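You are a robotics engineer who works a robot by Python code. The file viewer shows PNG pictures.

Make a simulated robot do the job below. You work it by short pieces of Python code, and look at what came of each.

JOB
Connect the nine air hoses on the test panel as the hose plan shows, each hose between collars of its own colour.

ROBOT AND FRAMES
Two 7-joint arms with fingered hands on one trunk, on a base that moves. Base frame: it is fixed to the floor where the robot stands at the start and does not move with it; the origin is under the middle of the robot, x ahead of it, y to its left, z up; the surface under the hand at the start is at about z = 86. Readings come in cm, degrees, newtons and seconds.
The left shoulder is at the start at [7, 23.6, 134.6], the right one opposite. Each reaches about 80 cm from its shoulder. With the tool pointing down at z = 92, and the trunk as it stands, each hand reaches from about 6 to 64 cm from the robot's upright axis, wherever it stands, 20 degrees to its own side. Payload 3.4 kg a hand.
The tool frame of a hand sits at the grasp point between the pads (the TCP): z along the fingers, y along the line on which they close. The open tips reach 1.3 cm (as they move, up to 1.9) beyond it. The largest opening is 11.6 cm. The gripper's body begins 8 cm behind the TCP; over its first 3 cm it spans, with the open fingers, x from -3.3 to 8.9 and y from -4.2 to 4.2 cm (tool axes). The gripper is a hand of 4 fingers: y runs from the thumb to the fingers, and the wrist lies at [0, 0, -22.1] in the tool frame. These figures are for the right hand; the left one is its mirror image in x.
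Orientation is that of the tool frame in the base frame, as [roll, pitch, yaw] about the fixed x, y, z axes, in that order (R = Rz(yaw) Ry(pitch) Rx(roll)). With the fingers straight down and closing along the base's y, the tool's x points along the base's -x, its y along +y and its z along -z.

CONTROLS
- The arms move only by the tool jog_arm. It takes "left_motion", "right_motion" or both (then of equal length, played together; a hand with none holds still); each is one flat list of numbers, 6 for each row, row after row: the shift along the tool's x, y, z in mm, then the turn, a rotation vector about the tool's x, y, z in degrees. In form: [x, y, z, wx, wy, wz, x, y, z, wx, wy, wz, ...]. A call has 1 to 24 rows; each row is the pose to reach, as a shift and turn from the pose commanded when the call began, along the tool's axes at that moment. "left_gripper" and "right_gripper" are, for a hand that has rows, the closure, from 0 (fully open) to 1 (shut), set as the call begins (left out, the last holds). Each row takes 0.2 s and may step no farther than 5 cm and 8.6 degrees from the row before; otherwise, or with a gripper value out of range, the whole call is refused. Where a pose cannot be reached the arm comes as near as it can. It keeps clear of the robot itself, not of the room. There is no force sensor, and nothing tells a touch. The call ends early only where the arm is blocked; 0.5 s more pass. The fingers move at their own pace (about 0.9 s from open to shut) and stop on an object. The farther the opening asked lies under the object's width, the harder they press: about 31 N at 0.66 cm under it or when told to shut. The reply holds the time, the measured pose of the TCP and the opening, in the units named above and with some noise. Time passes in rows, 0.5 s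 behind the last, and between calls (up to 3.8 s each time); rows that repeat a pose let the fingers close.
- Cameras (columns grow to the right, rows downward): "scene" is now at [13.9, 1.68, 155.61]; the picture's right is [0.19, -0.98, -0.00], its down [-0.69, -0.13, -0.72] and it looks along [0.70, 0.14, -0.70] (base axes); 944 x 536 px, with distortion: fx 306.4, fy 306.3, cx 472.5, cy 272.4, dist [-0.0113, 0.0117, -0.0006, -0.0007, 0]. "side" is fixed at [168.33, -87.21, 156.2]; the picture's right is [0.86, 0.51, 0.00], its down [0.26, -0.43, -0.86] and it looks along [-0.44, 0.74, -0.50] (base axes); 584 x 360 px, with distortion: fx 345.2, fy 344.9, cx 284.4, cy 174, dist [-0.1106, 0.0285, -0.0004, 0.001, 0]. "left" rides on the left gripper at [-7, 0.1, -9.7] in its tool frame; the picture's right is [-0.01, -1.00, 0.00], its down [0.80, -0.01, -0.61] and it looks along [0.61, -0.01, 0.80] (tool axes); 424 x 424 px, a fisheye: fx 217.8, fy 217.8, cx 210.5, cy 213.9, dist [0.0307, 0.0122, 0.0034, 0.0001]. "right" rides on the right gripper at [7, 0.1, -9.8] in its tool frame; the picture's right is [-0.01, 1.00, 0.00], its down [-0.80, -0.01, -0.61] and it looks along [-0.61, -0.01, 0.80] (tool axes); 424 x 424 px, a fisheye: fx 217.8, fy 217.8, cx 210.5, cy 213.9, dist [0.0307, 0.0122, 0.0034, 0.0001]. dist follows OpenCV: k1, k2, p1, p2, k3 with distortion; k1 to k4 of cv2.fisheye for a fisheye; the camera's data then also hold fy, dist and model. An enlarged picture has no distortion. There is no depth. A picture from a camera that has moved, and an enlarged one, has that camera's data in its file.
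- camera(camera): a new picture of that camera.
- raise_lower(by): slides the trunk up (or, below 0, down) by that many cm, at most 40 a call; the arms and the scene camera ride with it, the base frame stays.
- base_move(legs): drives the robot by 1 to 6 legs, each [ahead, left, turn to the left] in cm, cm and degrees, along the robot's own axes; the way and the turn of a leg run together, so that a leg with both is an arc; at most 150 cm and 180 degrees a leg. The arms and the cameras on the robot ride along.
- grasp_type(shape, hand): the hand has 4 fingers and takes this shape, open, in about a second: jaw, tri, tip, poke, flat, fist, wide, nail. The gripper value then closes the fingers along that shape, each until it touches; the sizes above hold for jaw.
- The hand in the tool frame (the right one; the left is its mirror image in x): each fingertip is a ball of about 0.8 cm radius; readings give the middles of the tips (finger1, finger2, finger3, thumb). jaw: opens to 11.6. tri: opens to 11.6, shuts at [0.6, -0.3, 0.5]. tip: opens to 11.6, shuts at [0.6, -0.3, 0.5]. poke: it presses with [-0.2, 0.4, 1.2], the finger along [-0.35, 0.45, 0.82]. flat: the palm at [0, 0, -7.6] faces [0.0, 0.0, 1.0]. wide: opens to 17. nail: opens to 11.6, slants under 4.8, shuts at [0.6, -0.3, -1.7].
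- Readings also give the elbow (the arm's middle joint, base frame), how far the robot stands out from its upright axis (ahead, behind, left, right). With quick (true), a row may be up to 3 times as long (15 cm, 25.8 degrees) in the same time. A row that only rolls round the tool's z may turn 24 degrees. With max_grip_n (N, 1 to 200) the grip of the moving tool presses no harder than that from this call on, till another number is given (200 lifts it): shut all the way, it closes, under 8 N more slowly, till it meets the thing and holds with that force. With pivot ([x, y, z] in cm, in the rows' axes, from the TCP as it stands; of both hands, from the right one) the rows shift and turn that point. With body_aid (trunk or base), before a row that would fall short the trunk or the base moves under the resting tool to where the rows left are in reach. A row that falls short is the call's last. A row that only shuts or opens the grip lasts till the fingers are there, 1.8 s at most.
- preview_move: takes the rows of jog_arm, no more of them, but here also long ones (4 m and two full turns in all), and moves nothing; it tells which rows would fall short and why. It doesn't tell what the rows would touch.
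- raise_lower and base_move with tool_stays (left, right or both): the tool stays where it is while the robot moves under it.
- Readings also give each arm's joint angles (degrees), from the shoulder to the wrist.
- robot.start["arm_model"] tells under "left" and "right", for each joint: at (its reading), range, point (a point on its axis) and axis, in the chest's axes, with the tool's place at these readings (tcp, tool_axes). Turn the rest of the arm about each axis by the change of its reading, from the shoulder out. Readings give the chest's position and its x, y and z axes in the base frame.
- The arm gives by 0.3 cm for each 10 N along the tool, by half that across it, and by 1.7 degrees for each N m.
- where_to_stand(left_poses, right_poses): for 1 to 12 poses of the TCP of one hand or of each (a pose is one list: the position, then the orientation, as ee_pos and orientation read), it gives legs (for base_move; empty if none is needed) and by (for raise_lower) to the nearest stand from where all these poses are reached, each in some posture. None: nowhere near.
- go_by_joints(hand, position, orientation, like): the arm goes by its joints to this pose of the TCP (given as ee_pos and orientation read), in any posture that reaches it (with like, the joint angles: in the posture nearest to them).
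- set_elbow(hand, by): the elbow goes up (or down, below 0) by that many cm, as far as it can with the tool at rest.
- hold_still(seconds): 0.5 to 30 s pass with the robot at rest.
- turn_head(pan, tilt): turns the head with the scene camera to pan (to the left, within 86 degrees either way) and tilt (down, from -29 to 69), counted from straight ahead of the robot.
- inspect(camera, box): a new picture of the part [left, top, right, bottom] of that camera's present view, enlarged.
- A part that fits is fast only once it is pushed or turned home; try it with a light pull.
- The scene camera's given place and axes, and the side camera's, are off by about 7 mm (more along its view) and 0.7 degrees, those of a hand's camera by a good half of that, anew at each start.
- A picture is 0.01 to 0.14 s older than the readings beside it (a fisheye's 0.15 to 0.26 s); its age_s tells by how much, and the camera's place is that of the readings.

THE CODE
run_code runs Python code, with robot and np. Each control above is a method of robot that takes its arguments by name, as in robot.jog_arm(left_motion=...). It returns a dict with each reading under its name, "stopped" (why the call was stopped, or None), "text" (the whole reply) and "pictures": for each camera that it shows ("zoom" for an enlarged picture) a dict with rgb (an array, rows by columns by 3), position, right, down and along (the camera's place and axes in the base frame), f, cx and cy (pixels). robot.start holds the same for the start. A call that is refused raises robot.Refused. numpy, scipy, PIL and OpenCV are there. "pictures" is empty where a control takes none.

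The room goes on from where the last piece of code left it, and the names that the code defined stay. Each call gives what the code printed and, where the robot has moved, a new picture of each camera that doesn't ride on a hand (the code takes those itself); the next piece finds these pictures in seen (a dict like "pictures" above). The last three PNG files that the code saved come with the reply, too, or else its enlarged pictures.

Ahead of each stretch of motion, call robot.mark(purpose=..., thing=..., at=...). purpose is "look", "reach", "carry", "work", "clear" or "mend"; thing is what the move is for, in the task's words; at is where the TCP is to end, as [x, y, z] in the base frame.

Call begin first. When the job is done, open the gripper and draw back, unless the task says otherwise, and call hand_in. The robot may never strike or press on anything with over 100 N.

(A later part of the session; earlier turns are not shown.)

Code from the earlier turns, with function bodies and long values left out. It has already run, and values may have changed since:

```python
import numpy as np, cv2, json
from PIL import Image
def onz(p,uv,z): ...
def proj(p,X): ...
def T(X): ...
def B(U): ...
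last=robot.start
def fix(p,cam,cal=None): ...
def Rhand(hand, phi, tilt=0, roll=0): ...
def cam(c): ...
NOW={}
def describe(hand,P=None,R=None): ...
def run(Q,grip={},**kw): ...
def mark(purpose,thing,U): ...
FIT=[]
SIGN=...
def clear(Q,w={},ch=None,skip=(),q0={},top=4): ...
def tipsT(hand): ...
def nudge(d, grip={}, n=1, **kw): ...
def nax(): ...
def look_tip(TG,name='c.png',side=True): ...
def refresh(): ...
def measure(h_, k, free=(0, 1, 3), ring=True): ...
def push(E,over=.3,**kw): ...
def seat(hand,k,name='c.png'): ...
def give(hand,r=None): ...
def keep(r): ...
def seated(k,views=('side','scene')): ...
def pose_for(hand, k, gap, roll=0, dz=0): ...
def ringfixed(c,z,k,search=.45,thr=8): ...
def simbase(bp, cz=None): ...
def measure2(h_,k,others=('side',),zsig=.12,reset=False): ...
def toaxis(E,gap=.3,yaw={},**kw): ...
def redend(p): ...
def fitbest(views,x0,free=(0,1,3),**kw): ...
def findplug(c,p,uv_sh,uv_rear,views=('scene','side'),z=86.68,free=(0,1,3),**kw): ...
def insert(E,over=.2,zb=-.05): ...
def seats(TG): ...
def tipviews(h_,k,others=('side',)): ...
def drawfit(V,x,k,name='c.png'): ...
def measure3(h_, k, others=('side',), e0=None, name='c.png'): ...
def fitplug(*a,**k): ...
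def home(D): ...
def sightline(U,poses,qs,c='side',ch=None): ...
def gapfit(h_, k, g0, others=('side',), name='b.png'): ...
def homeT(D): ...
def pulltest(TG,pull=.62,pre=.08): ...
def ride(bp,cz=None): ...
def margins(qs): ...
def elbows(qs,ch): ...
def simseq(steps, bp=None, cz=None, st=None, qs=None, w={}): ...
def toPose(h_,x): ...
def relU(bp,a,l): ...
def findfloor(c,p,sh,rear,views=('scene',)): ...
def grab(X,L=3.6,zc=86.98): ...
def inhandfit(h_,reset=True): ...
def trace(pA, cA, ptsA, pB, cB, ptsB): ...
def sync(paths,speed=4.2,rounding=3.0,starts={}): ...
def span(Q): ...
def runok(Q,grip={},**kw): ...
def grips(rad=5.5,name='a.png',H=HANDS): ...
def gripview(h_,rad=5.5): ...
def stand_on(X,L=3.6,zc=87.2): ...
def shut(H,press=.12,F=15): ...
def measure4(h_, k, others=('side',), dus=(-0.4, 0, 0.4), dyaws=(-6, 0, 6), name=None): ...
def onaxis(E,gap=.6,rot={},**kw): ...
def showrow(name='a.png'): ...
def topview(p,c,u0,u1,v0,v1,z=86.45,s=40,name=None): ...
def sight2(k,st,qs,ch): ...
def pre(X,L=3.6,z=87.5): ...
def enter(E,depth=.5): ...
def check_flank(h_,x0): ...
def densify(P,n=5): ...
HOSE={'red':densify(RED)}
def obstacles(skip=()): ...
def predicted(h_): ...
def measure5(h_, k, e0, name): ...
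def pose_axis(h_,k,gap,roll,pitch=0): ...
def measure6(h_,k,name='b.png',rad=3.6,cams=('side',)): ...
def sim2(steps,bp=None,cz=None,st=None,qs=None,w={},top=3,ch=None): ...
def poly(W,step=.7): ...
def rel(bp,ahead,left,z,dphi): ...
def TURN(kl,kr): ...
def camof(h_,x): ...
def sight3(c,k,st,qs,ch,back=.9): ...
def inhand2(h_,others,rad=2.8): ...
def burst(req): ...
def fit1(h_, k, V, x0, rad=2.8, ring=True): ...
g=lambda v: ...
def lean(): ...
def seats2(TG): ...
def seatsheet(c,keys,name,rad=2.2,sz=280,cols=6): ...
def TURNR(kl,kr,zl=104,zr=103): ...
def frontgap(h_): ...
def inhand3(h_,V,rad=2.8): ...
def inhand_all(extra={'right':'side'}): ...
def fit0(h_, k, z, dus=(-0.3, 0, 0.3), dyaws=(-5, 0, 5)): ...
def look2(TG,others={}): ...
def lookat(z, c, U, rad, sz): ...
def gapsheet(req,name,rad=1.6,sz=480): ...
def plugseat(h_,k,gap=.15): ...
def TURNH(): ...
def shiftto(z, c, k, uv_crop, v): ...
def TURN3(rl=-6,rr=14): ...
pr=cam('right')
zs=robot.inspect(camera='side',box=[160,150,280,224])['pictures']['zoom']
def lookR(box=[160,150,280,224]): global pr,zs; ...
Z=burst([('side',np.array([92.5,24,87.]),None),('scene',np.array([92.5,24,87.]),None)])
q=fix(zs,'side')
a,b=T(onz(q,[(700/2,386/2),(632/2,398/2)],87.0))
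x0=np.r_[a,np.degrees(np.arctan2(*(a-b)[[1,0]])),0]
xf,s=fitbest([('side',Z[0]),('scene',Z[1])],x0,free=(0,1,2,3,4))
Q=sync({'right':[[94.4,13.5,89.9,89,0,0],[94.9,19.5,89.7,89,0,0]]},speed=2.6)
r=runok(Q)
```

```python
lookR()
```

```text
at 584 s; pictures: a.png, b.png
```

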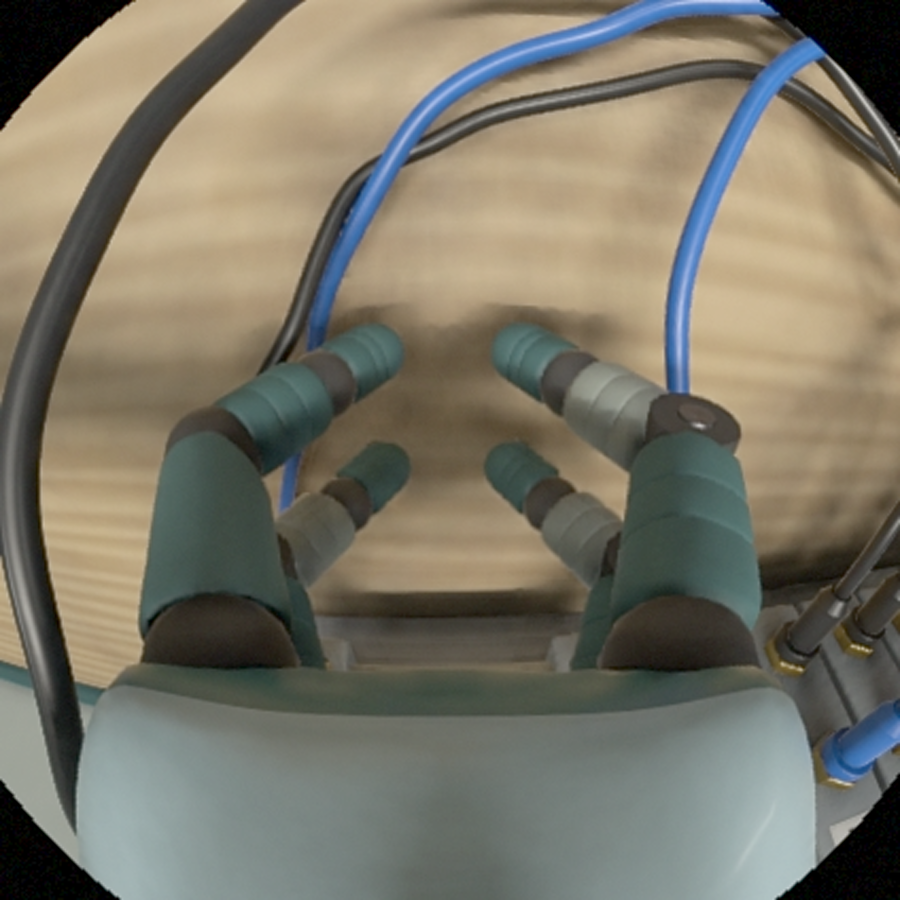

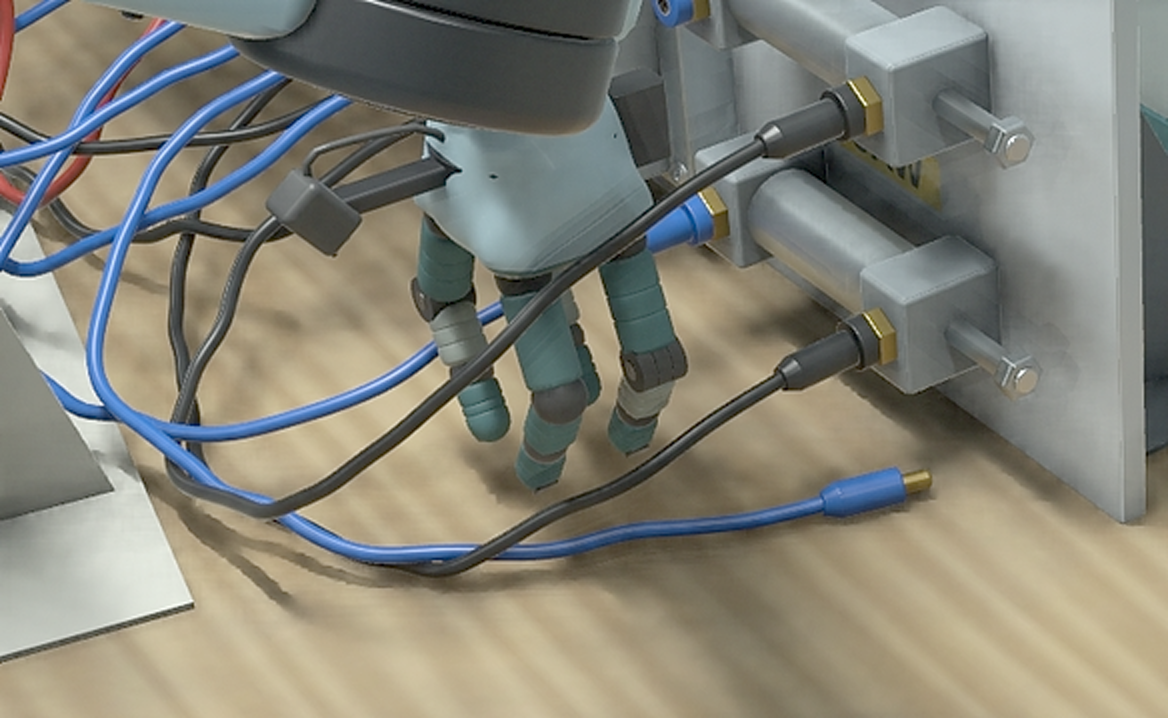

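```python
fr=trace(pr,'right',np.array([(286,505),(295,460),(317,335),(330,280),(360,215),(395,160),(430,110),(480,72),(540,48),(600,30),(660,8)])*424/900,zs,'side',np.array([(822,502),(740,520),(640,530),(560,550),(480,552),(400,555),(350,550),(310,532),(280,510),(230,490),(190,455),(130,420)])/2); print(fr)
jk=trace(pr,'right',np.array([(272,362),(300,310),(322,240),(345,190),(380,165),(450,130),(520,103),(620,85)])*424/900,zs,'side',np.array([(780,378),(700,420),(640,470),(560,505),(510,540),(460,568),(430,570),(380,562),(330,545)])/2); print(jk)
FIT.clear(); xf=findplug('side',zs,(902/2,484/2),(824/2,502/2),views=('side',))
topview(pr,'right',90,106,8,28,z=86.5,s=42,name='c.png');
```

```text
[[101.86  25.32  86.74   0.04]
 [100.96  23.11  86.6    0.02]
 [ 99.1   18.1   86.81   0.01]
 [ 98.42  16.37  86.89   0.03]
 [ 97.33  14.54  87.05   0.07]
 [ 96.31  13.13  87.02   0.05]
 [ 95.36  11.88  87.08   0.04]
 [ 94.12  10.93  87.15   0.01]
 [ 92.7   10.31  87.36   0.01]
 [ 91.35   9.81  87.78   0.04]
 [ 89.96   9.08  87.97   0.03]]
[[99.67 17.75 89.3   0.04]
 [98.9  16.66 88.53  0.02]
 [98.31 15.04 87.6   0.01]
 [97.7  13.83 86.92  0.03]
 [96.77 13.25 86.53  0.  ]
 [94.88 12.38 86.12  0.02]
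 [92.97 11.6  85.95  0.02]
 [89.92 10.75 85.21  1.39]]
[102.91  28.96  86.68  74.62   0.  ] 0.37
at 584 s; pictures: c.png
```

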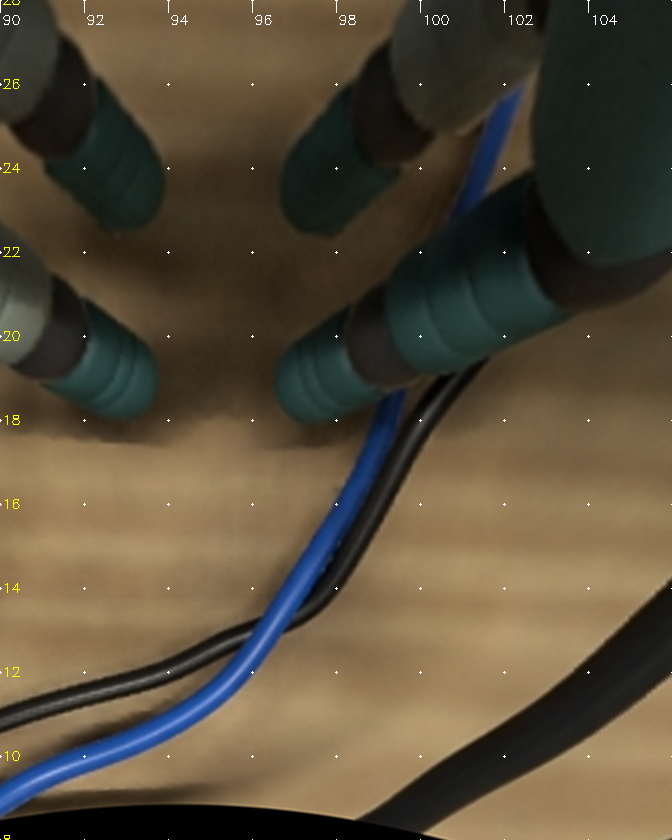

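```python
mark('mend','last blue hose, fingers astride the fallen end',[97.9,19.9,88.5])
Q=sync({'right':[[95.3,20.3,88.9,74,0,0],[96.2,20.4,88.5,69,0,0],[97.9,19.9,88.45,68,0,0]]},speed=1.4,rounding=.6)
r=runok(Q,grip={'right':.57})
```

```text
{"right joints allow a turn about the tool's z of": [220.0, -170.0]}
None
left [ 71.64  17.03 117.75  89.8   -0.11  -0.2 ] w 1.9 elb [ 44.     3.36 139.53] q [110.2, 45.6, -98.4, 115.5, 105.4, -89.5, -21.1]
right [97.66 19.9  88.32 68.15 -0.05 -0.07] w 4.87 elb [122.12   4.84 122.15] q [65.6, 33.4, -98.3, 92.1, 67.6, -69.9, -4.3]
base [ 85.19 -23.57  89.8 ] chest z 132.55 t 586.8
[[-1.93, 1.85, 0.48], [1.95, 1.8, 0.53], [1.89, -1.8, 0.56], [-1.85, -1.8, 0.39]] [[1.89, 3.32, 0.52], [-1.93, 3.12, 0.47], [-1.96, -3.25, 0.51], [1.96, -3.4, 0.48]]
at 587 s; pictures: scene, side
```

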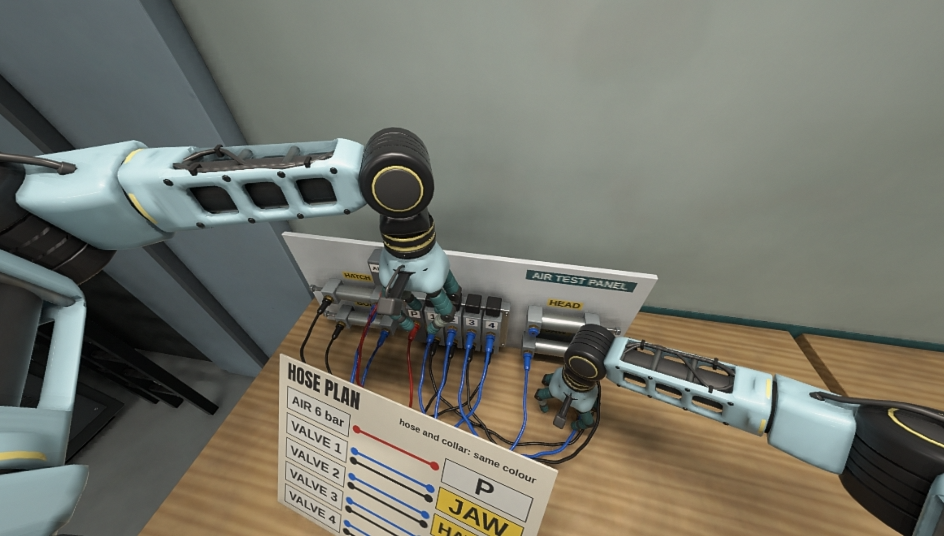

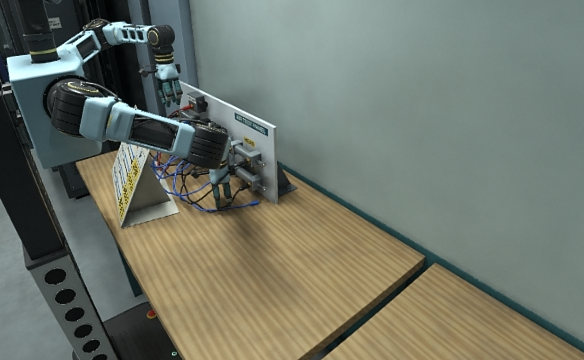

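```python
lookR(); topview(pr,'right',90,106,10,28,z=86.7,s=42,name='c.png'); print(tipsT('right'))
```

```text
[[ 93.95  19.34  87.82]
 [ 99.96  16.94  87.83]
 [ 95.37  22.87  87.82]
 [101.37  20.46  87.83]]
at 587 s; pictures: a.png, b.png, c.png
```

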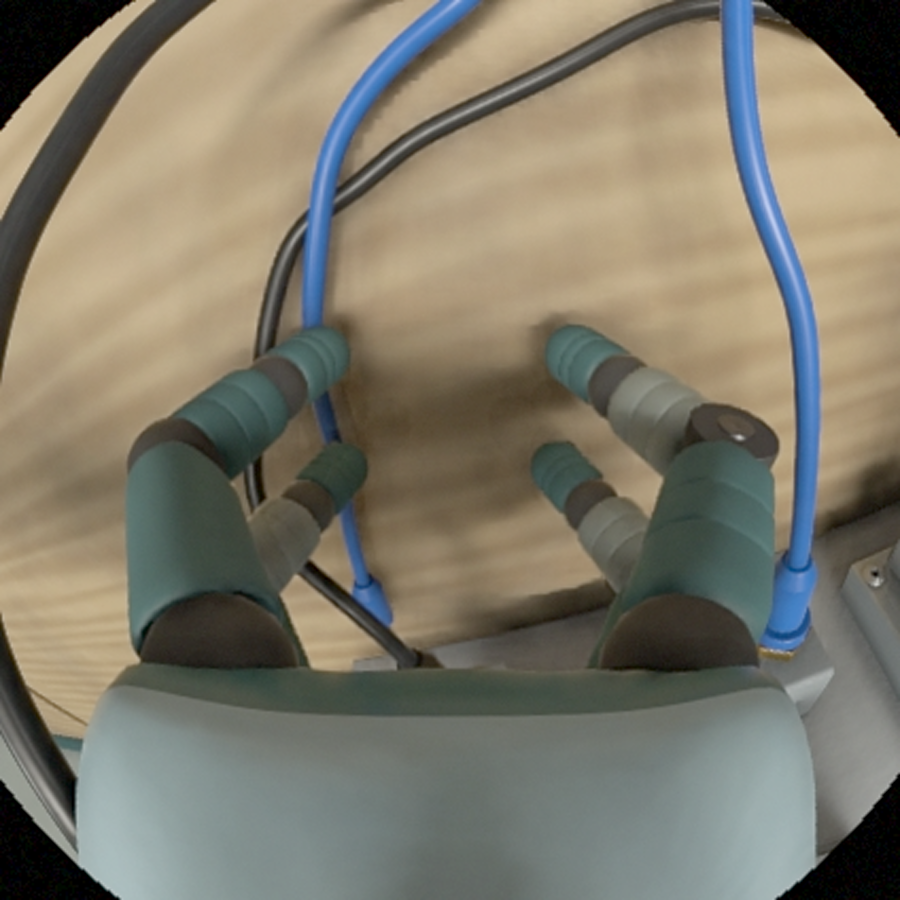

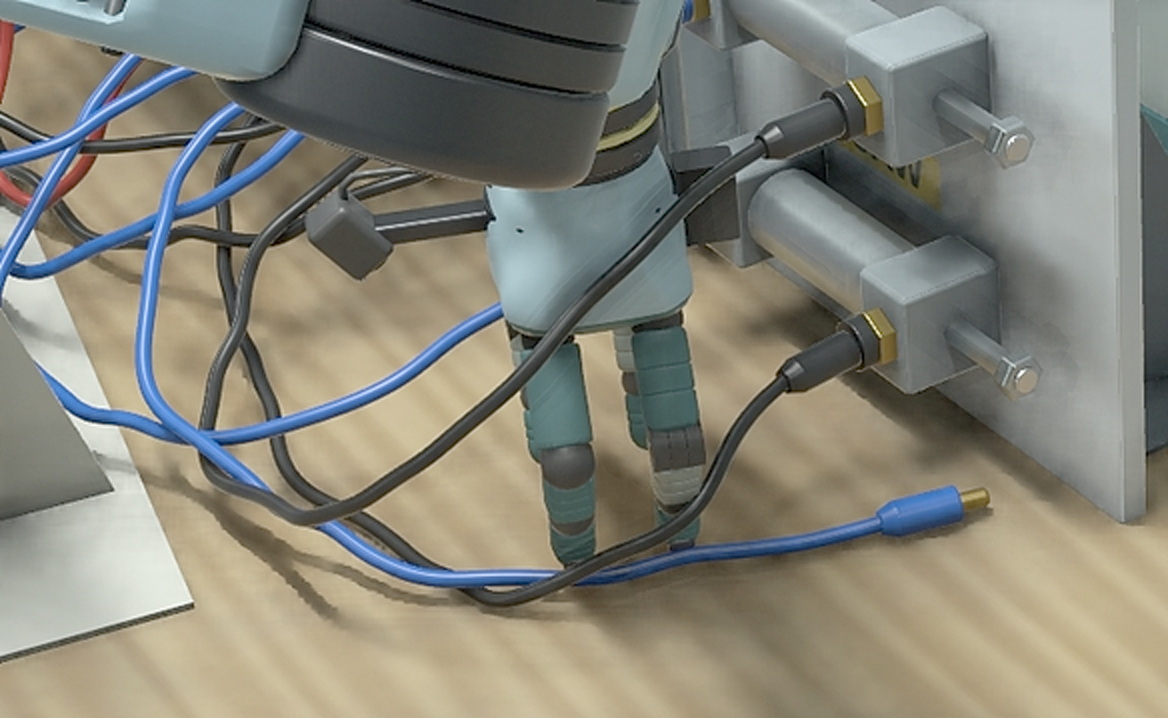

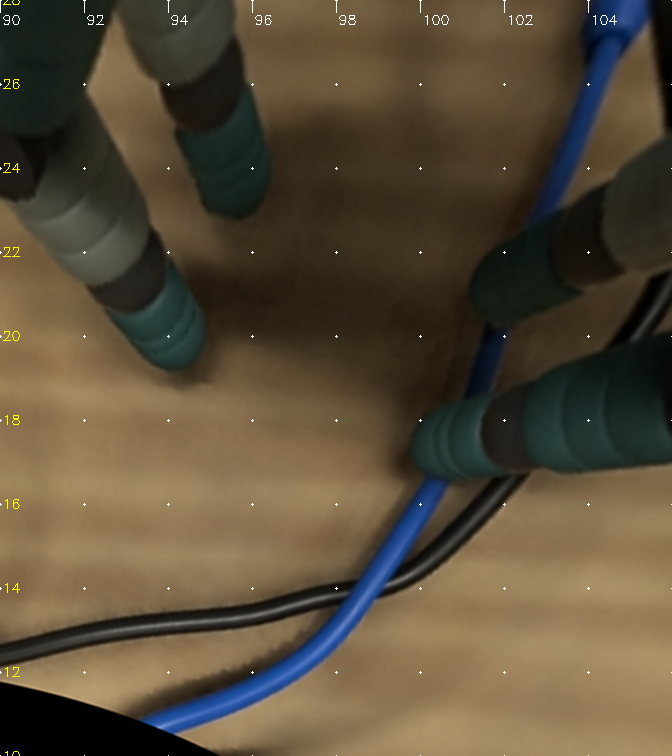

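```python
rr=np.array([.927,-.375,0])
mark('mend','last blue hose, fingers astride the fallen end',NOW['right'][0]+rr*.8+[0,0,.5])
nudge({'right':[[0,0,.55],[0,0,.55],rr*.8+[0,0,.55]]}); print(describe('right'))
```

```text
[98.34 19.57 88.96 68.19 -0.17  0.05]
at 588 s; pictures: scene, side
```

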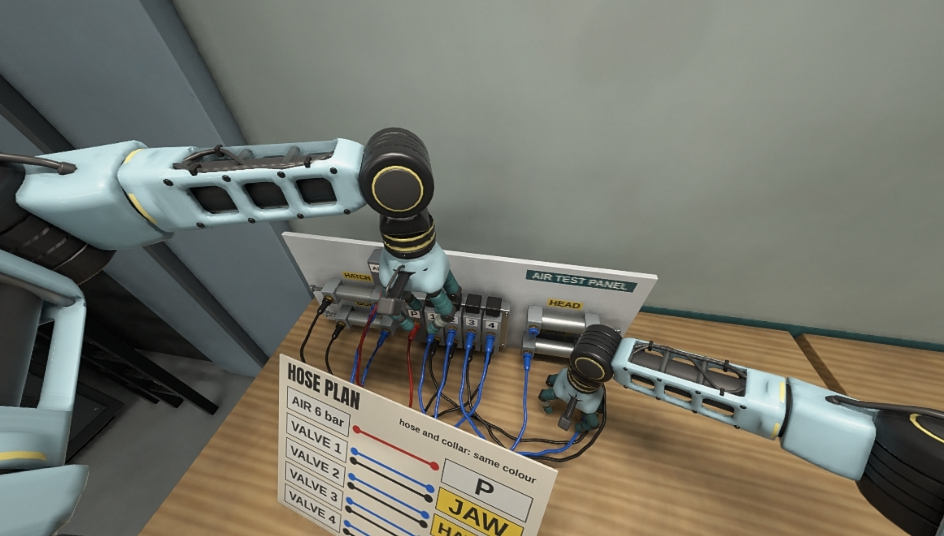

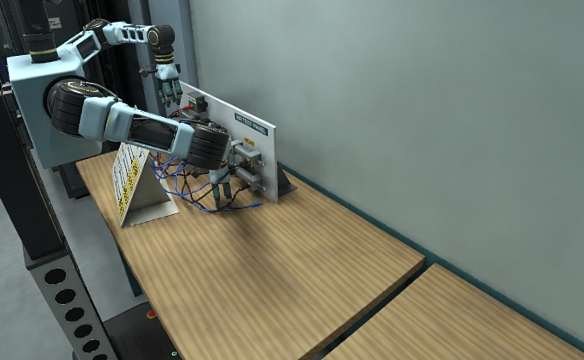

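```python
lookR(); topview(pr,'right',90,106,10,28,z=86.7,s=42,name='c.png'); print(tipsT('right'))
```

```text
[[ 94.61  19.02  88.47]
 [100.66  16.6   88.46]
 [ 96.03  22.55  88.46]
 [102.07  20.13  88.45]]
at 588 s; pictures: a.png, b.png, c.png
```

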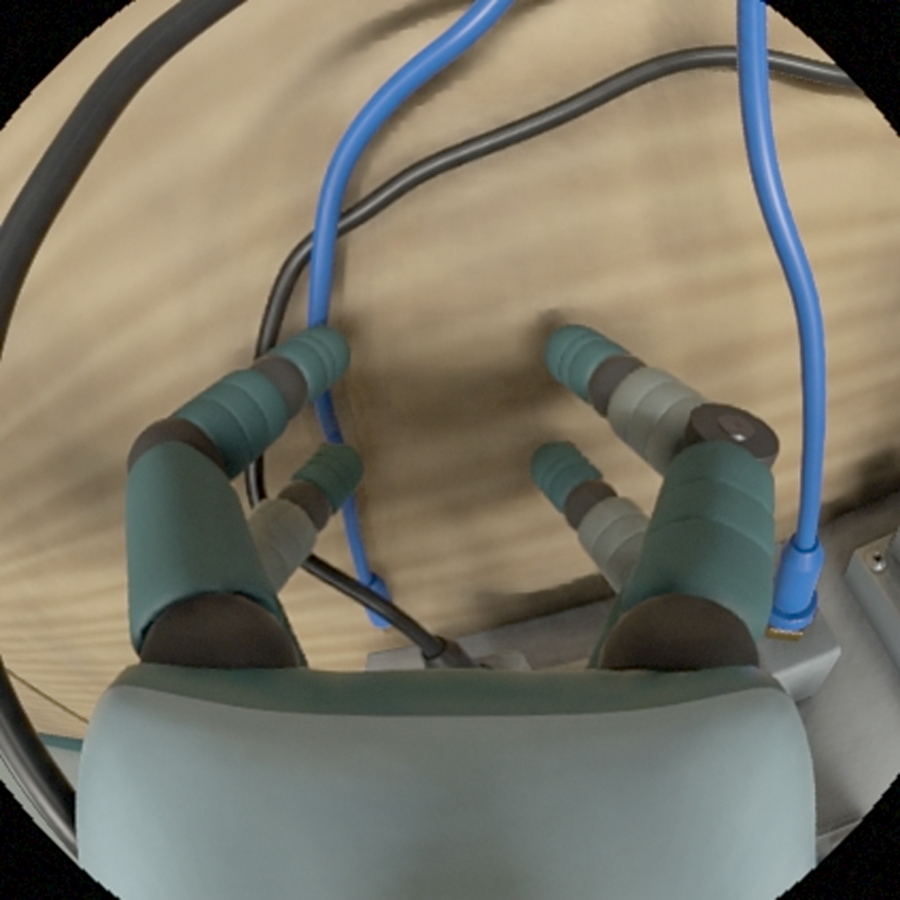

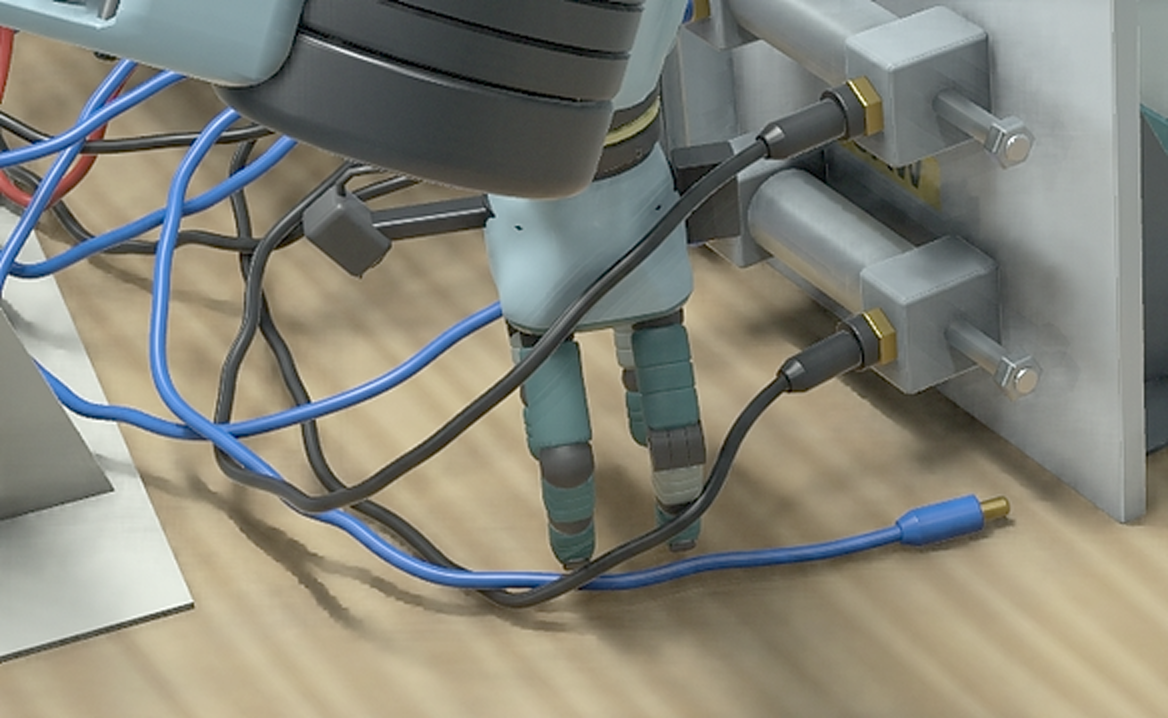

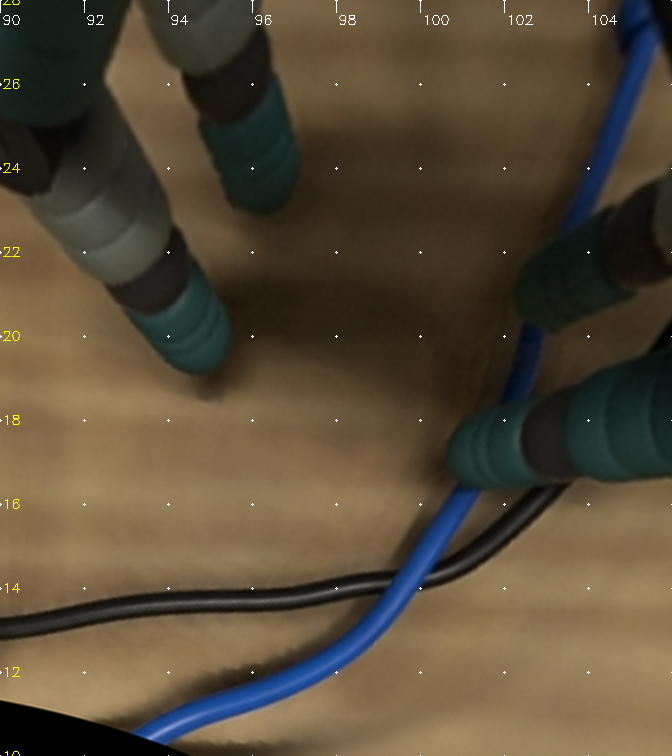

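```python
pl=cam('left'); zs=robot.inspect(camera='side',box=[140,140,240,212])['pictures']['zoom']
Image.fromarray(cv2.resize(g(pl),(1060,1060),interpolation=cv2.INTER_CUBIC)).save('a.png')
Image.fromarray(cv2.resize(g(zs),None,fx=2,fy=2,interpolation=cv2.INTER_CUBIC)).save('b.png')
zc=robot.inspect(camera='scene',box=[390,320,570,470])['pictures']['zoom']; Image.fromarray(g(zc)).save('c.png')
print(SIGN.shape, SIGN.min(0),SIGN.max(0))
for z in (87,92,97,102,107,112):
    S_=SIGN[abs(SIGN[:,2]-z)<1.2]
    print(z,[(u,round(float(S_[abs(S_[:,0]-u)<1.5][:,1].max()),1)) for u in (62,66,70,74,78,82,86,90) if (abs(S_[:,0]-u)<1.5).any()])
```

```text
(1740, 3) [ 47.9 -12.8  86.3] [ 91.8  11.4 112.4]
87 [(62, -6.3), (66, -7.1), (70, -7.9), (74, -8.7), (78, -9.4), (82, 3.4), (86, -11.0), (90, -11.8)]
92 [(62, -3.5), (66, -4.3), (70, -5.1), (74, -5.9), (78, -6.7), (82, 3.9), (86, -8.2), (90, -9.0)]
97 [(62, -0.5), (66, -1.2), (70, -2.0), (74, -2.8), (78, -3.6), (82, 3.9), (86, -5.1), (90, -5.9)]
102 [(62, 2.3), (66, 1.5), (70, 0.7), (74, -0.0), (78, -0.8), (82, 3.0), (86, -2.4), (90, -3.2)]
107 [(62, 5.4), (66, 4.6), (70, 3.8), (74, 3.0), (78, 2.3), (82, 1.7), (86, 0.7), (90, -0.1)]
112 [(62, 8.1), (66, 7.4), (70, 6.6), (74, 5.8), (78, 5.0), (82, 4.2), (86, 3.5), (90, 2.7)]
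at 588 s; pictures: a.png, b.png, c.png
```

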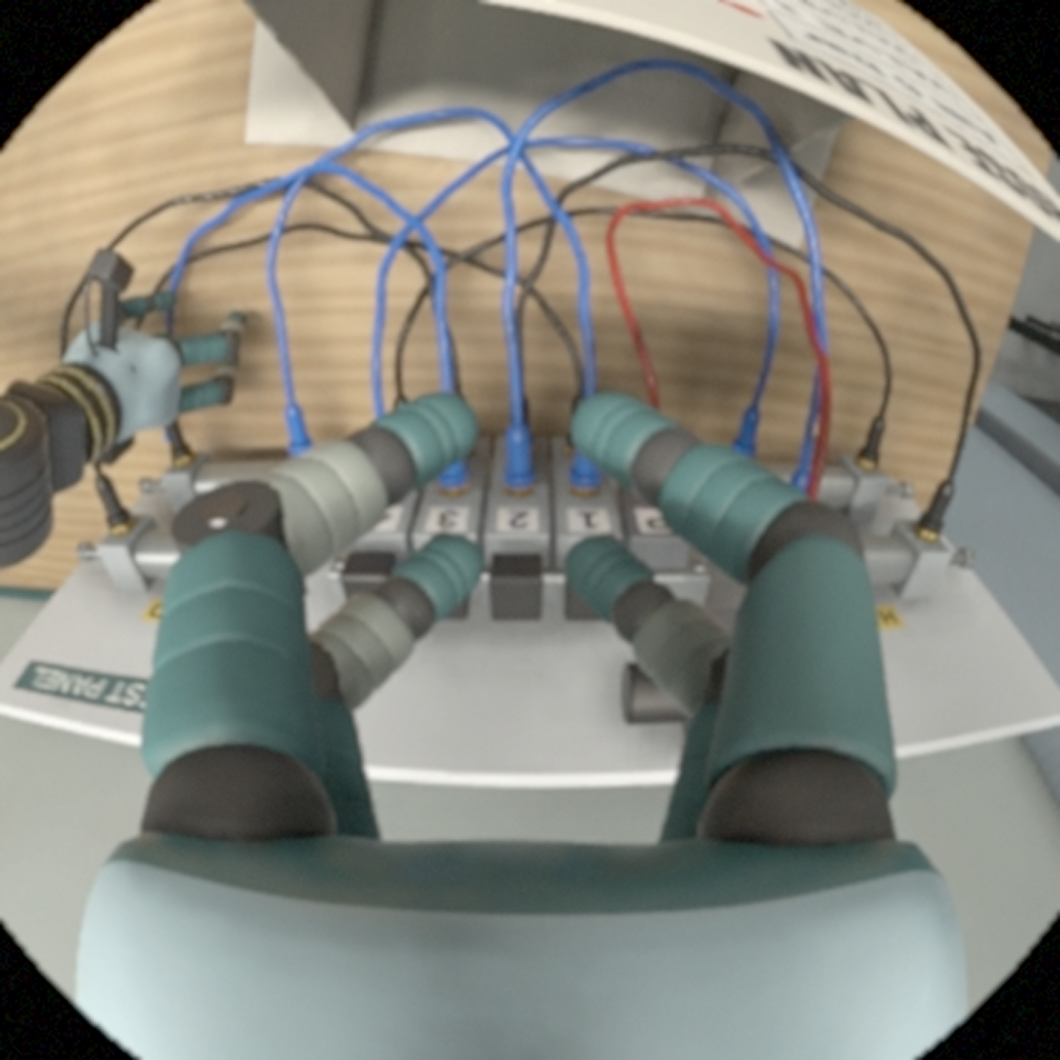

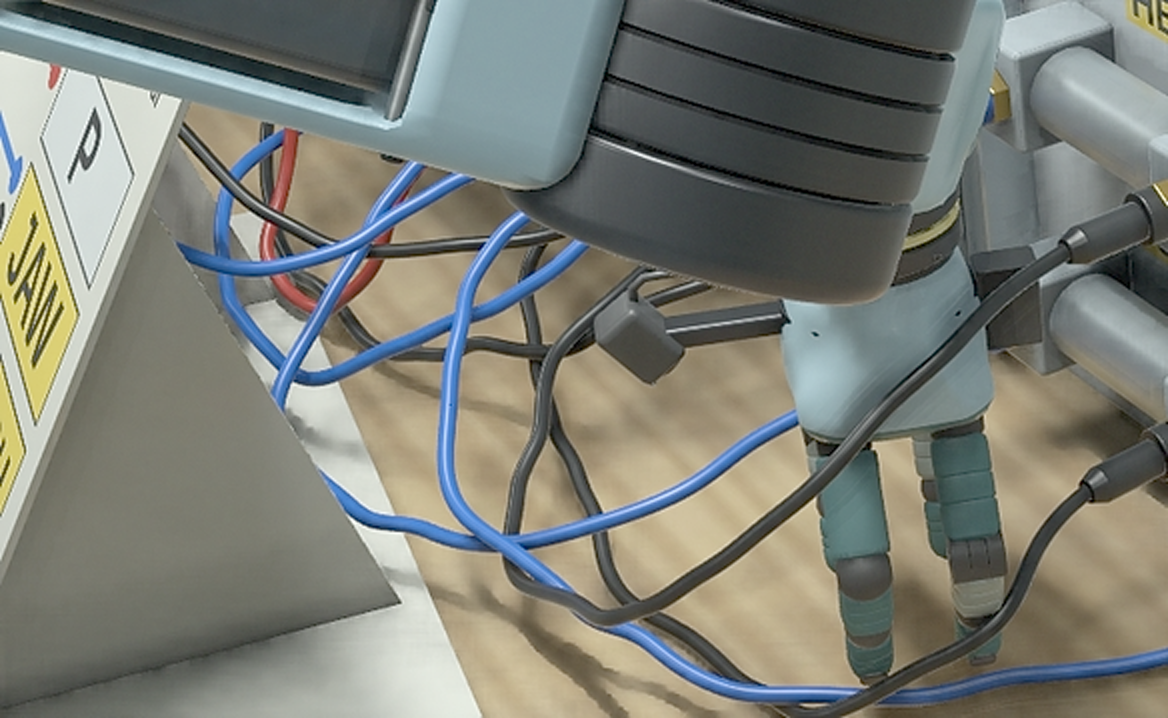

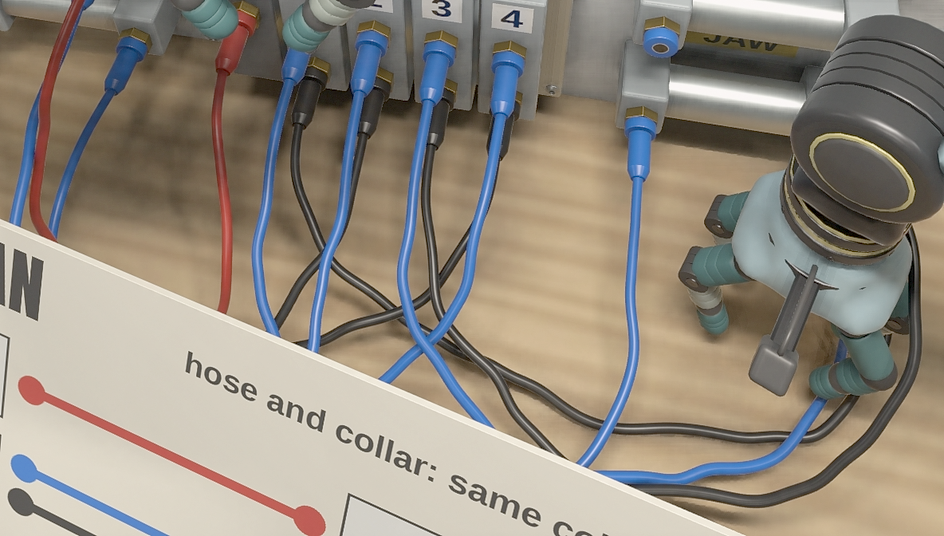

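```python
A={'free':[(442,320),(440,270),(425,232),(410,215),(395,200),(378,188),(360,178),(342,170),(325,167),(290,180),(250,196),(210,222),(185,255)],
'b4':[(380,300),(392,252),(420,220),(460,180),(510,150)],'jb':[(275,280),(285,205),(320,165),(380,128)],'hk':[(420,252),(400,240),(360,212),(330,190)]}
S={'free':[(522,218),(490,255),(467,300),(452,370),(445,440),(450,495),(480,530),(520,555),(570,592),(640,632),(700,680),(750,692),(850,695)],
'b4':[(585,245),(520,292),(440,328),(360,362),(310,378),(270,352)],'jb':[(795,420),(690,485),(590,525),(490,545),(420,527),(360,515),(325,478)],'hk':[(640,275),(570,340),(545,400),(520,480),(512,560),(550,595),(610,618)]}
TU={}
for k in A: TU[k]=trace(pl,'left',np.array(A[k])/2.5,zs,'side',np.array(S[k])/2); print(k); print(TU[k])
P_=np.vstack([[76.6,24.7,97.8],TU['free'][:,:3]]); print(np.cumsum(np.linalg.norm(np.diff(P_,axis=0),axis=1)))
```

```text
free
[[80.36 24.96 71.26  0.02]
 [76.63 15.58 95.17  0.03]
 [79.96 14.76 80.37  0.  ]
 [78.61 12.41 92.97  0.02]
 [81.28 11.72 84.84  0.01]
 [80.89 10.62 91.23  0.02]
 [82.15  9.85 90.7   0.  ]
 [83.68  9.17 89.45  0.01]
 [84.63  8.84 90.05  0.01]
 [87.49  9.35 89.27  0.02]
 [86.3  10.02 97.99  0.01]
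 [94.71 11.32 88.27  0.  ]
 [98.32 13.54 86.91  0.06]]
b4
[[80.23 17.09 95.64  0.08]
 [79.59 14.47 94.23  0.01]
 [78.   12.75 93.05  0.01]
 [75.7  10.46 91.41  0.01]
 [72.68  8.59 89.61  0.02]]
jb
[[89.31 16.15 90.02  0.06]
 [88.06 11.02 89.29  0.03]
 [85.42  8.61 88.75  0.02]
 [81.18  6.56 88.45  0.  ]]
hk
[[78.82 15.24 89.3   0.01]
 [80.13 14.31 89.34  0.01]
 [82.9  12.18 88.76  0.01]
 [85.39 10.44 87.25  0.01]]
[ 26.81  52.76  67.95  80.84  89.42  95.91  97.48  99.58 100.75 103.76 112.58 125.5  129.95]
at 588 s; pictures: none, as the robot has not moved
```

```python
q=fix(pl,'left'); print(T(onz(q,np.array([(358,130),(247,142),(680,197)])/2.5,86.3)))
q=fix(zs,'side'); print(T(onz(q,np.array([(400,602)])/2,86.3)))
print(SIGN[(abs(SIGN[:,0]-83)<2.5)&(SIGN[:,1]>2)&(SIGN[:,2]<104)][::4])
HOSE['b4']=densify(np.vstack([[80.8,24.7,97.8],TU['b4'][:,:3]])); HOSE['hk2']=densify(TU['hk'][:,:3]); HOSE['jb']=densify(np.vstack([[89.4,25.4,91.8],TU['jb'][:,:3]]))
XL=np.array([82.2,9.85,90.75,-29,3,-25]); Rl=Rhand('left',*XL[3:]); print('tips',XL[:3]+Rl@[1.9,0,.5],XL[:3]+Rl@[-1.9,0,.5])
XL[:3]+=np.array([83.7,9.2,90.2])-(XL[:3]+Rl@[1.9,0,.5]); print(XL)
up=-Rl[:,2]
WL={'left':[[76,18,112,40,2,-10],list(np.r_[XL[:3]+up*10,XL[3]+8,XL[4:]]),list(np.r_[XL[:3]+up*2.6,XL[3:]])]}
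WL2={'left':[list(XL)]}
WL3={'left':[list(XL+[-4,.6,1.6,6,0,0]),[75.5,11.8,95,-12,3,-25]]}
_=sim2([WL,WL2,WL3],w={'left':1.9},top=6)
```

```text
[[83.28  6.33 86.3 ]
 [91.78  5.9  86.3 ]
 [60.71 11.28 86.3 ]]
[84.35  6.42 86.3 ]
[[ 83.15   2.16 103.43]
 [ 83.13   2.04 101.15]
 [ 83.26   2.73 100.01]
 [ 83.42   3.59  98.86]
 [ 83.21   2.47  96.58]
 [ 83.41   3.49  95.44]
 [ 83.63   4.68  94.29]
 [ 83.29   2.9   92.01]
 [ 83.55   4.26  90.87]
 [ 83.84   5.78  89.73]
 [ 83.38   3.33  87.44]
 [ 83.7    5.02  86.3 ]]
tips [83.78  8.73 90.4 ] [80.46 10.57 90.2 ]
[ 82.12  10.32  90.55 -29.     3.   -25.  ]
left/tip/b4 1.5@16; left/tip/hk2 1.7@18; left/link/b4 2.2@18; both// 2.2@18; left/link/sign 2.6@18; left/tip/sign 2.8@18; left/elbow/sign 6.0@18; left/fore/sign 6.4@18 | n 19
    {'left': ([75, 9, -108, 78, 99, -85, -140], 'min 30@j6'), 'right': ([66, 35, -98, 94, 68, -70, -4], 'min 44@j6')} {'left': array([ 60.,  10., 125.]), 'right': array([122.,   5., 122.])}
left/tip/hk2 -0.3@0; left/tip/jb 1.3@0; left/link/jb 1.5@0; left/link/sign 1.5@0; left/tip/sign 1.6@0; left/link/b4 1.8@0; left/fore/sign 4.8@0; left/elbow/sign 4.9@0; both// 2.6@0 | n 1
    {'left': ([73, 9, -109, 78, 97, -82, -140], 'min 31@j7'), 'right': ([66, 35, -98, 94, 68, -70, -4], 'min 44@j6')} {'left': array([ 60.,   9., 124.]), 'right': array([122.,   5., 122.])}
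left/tip/b4 -0.9@2; left/link/b4 -0.4@2; left/tip/hk2 0.3@0; left/palm/b4 1.2@0; left/link/b2 1.3@3; left/tip/b2 1.9@3; left/tip/sign 2.8@0; left/link/sign 2.9@0; both// 4.7@0 | n 4
    {'left': ([79, 27, -107, 92, 101, -81, -130], 'min 33@j6'), 'right': ([66, 35, -98, 94, 68, -70, -4], 'min 44@j6')} {'left': array([ 51.,   8., 127.]), 'right': array([122.,   5., 122.])}
at 588 s; pictures: none, as the robot has not moved
```

```python
XL=np.array([82.2,9.85,90.75,-29,3,-23]); Rl=Rhand('left',*XL[3:]); XL[:3]+=np.array([83.7,9.2,90.2])-(XL[:3]+Rl@[1.9,0,.5]); up=-Rl[:,2]
WL={'left':[[76,18,112,40,2,-10],list(np.r_[XL[:3]+up*10,XL[3]+8,XL[4:]]),list(np.r_[XL[:3]+up*2.8,XL[3:]])]}
Q=sync(WL); clear(Q,{'left':1.9},top=4)
mark('mend','last blue hose, reach for its upper arc to draw it back',XL[:3]+up*2.8)
r=runok(Q,grip={'left':.85})
```

```text
left/tip/b4 1.6@16; left/tip/hk2 1.9@18; left/link/b4 2.1@18; left/link/sign 2.5@18; left/tip/sign 2.7@18; left/elbow/sign 6.4@18; both// 2.7@18 | n 19
{"left joints allow a turn about the tool's z of": [30.0, -320.0]}
None
left [ 82.68  11.36  93.28 331.11   2.89 -23.12] w 1.73 elb [ 59.81  10.01 125.4 ] q [76.9, 10.9, -108.1, 82.8, 97.6, -82.8, -137.8]
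right [98.45 19.58 89.01 68.14 -0.09  0.02] w 4.91 elb [123.05   4.67 122.4 ] q [66.0, 35.5, -98.0, 94.5, 67.6, -70.4, -4.2]
base [ 85.19 -23.57  89.8 ] chest z 132.47 t 592.3
[[-1.91, 1.74, 0.36], [1.89, 1.65, 0.49], [1.88, -1.74, 0.54], [-1.92, -1.65, 0.5]] [[1.89, 3.32, 0.52], [-1.93, 3.12, 0.47], [-1.92, -3.28, 0.55], [1.96, -3.4, 0.48]]
at 592 s; pictures: scene, side
```

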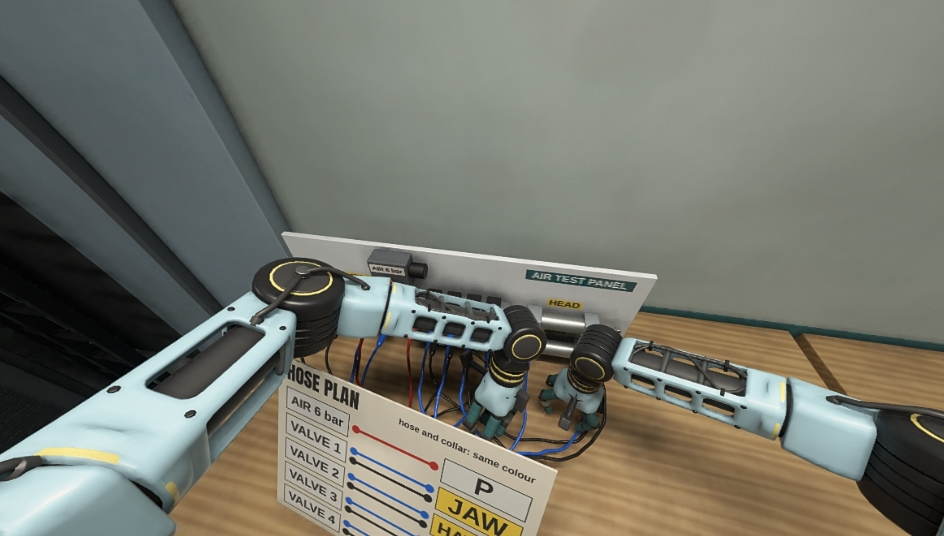

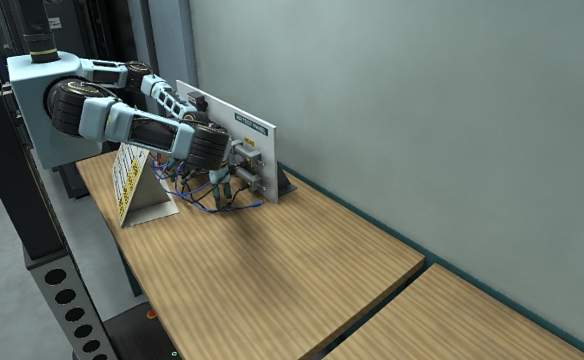

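```python
def lookL(box=[140,140,240,212]):
    global pl,zs
    pl=cam('left'); zs=robot.inspect(camera='side',box=box)['pictures']['zoom']
    Image.fromarray(cv2.resize(g(pl),(1060,1060),interpolation=cv2.INTER_CUBIC)).save('a.png')
    Image.fromarray(cv2.resize(g(zs),None,fx=2,fy=2,interpolation=cv2.INTER_CUBIC)).save('b.png')
lookL(); print(tipsT('left'))
```

```text
[[83.5   8.94 93.57]
 [85.04 11.59 92.26]
 [80.18 10.77 93.38]
 [81.72 13.42 92.07]]
at 592 s; pictures: a.png, b.png
```

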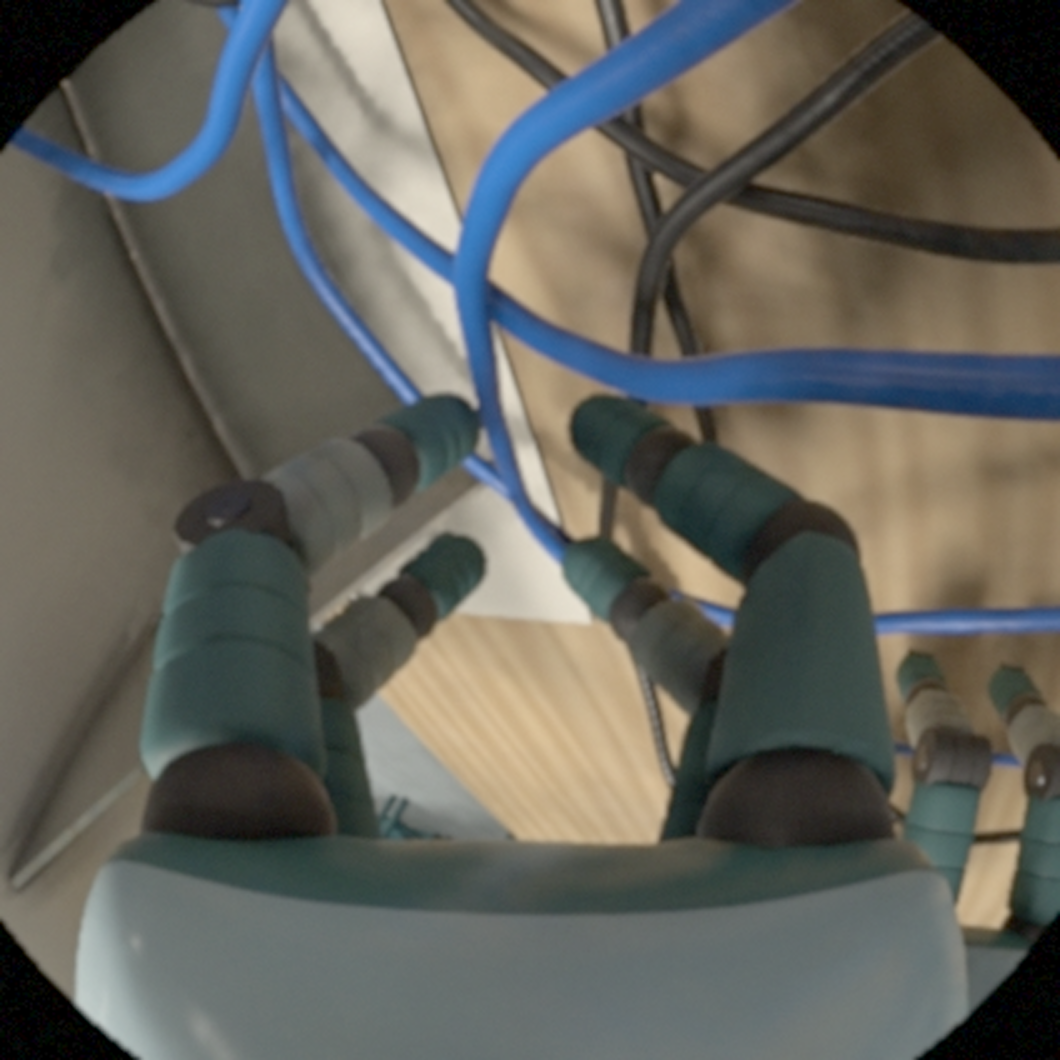

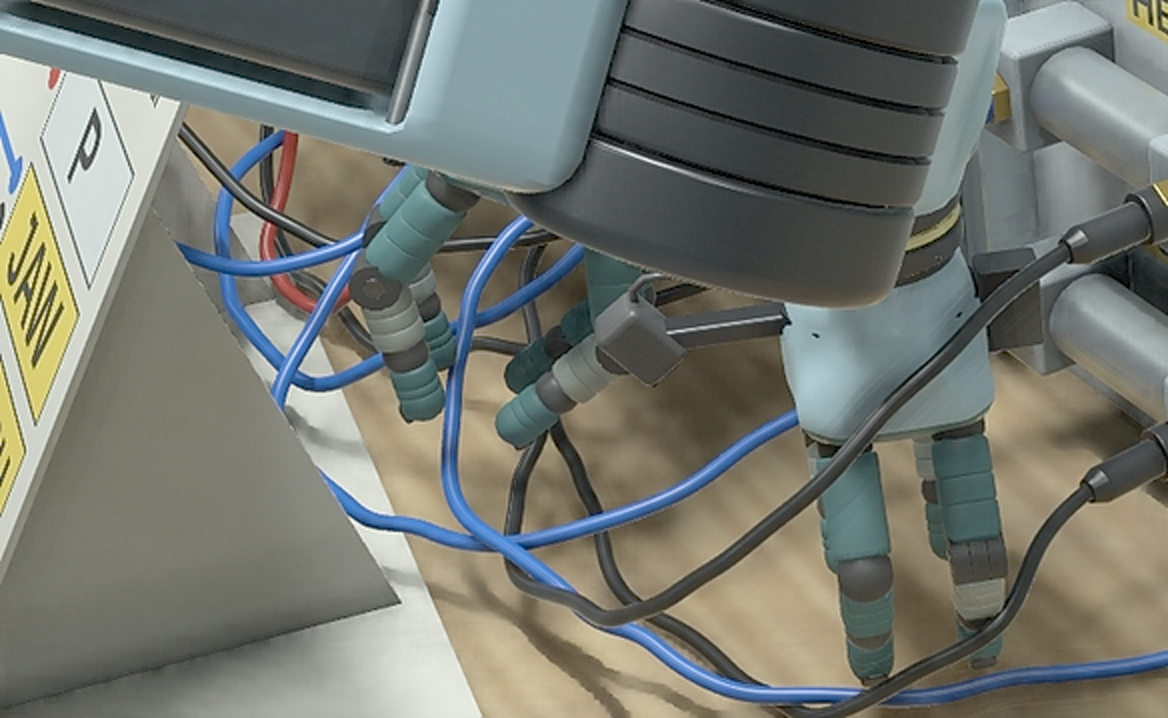

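```python
t=trace(pl,'left',np.array([(490,195),(472,270),(478,340),(487,400),(500,455),(520,500),(545,535)])/2.5,zs,'side',np.array([(522,218),(490,255),(467,300),(455,370),(449,440),(452,495),(480,530),(520,555)])/2)
P,R=NOW['leftc']; print(np.c_[t,(t[:,:3]-P)@R]); good=TU['free'][[1,3,5,6,8,9],:3]; print((good-P)@R)
q=fix(pl,'left'); print(np.array(proj(q,B(good)))*2.5)
print((TU['hk'][:,:3]-P)@R, (TU['jb'][1:,:3]-P)@R)
```

```text
[[76.28 13.27 91.76  0.   -6.53  0.82  1.67]
 [77.49 13.12 93.47  0.08 -5.31  1.05 -0.02]
 [78.54 13.28 94.59  0.   -4.41  0.88 -1.27]
 [79.19 13.84 95.94  0.   -4.04  0.67 -2.81]
 [81.29 10.84 92.41  0.01 -0.94  0.7   1.22]
 [83.19  9.62 91.04  0.    1.25  0.25  2.63]
 [85.09  8.93 89.95  0.01  3.19 -0.5   3.6 ]]
[[-7.16  0.16 -2.36]
 [-4.01  0.91  0.53]
 [-1.24  0.6   2.44]
 [ 0.2   0.41  3.02]
 [ 2.83 -0.18  3.61]
 [ 5.05 -2.21  3.72]]
[[525.27 157.58]
 [484.4  332.24]
 [505.5  419.71]
 [513.86 459.41]
 [534.4  525.52]
 [594.86 577.33]]
[[-5.37 -2.89  2.82]
 [-3.78 -2.74  2.94]
 [-0.36 -2.55  3.83]
 [ 2.58 -2.9   5.49]] [[ 4.74 -3.8   3.  ]
 [ 3.57 -0.87  4.78]
 [ 0.83  2.59  6.44]]
at 592 s; pictures: none, as the robot has not moved
```

```python
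P,R=NOW['left']; d=R@[0,.35,2.8]
mark('mend','last blue hose, pinch its upper arc',P+d)
nudge({'left':[R@[0,.35,1.0],R@[0,.35,2.2],d]})
nudge({'left':[[0,0,0]]*3},grip={'left':1},max_grip_n=8); print(describe('left'),last['left_fingertips'],last['left_width'])
lookL()
```

```text
[ 82.13  10.    90.68 331.2    2.89 -23.13] [[-1.92, 0.63, 0.61], [1.94, 0.74, 0.58], [1.94, -0.7, 0.56], [-1.91, -0.33, 0.6]] 0.0
at 595 s; pictures: scene, side, a.png, b.png
```

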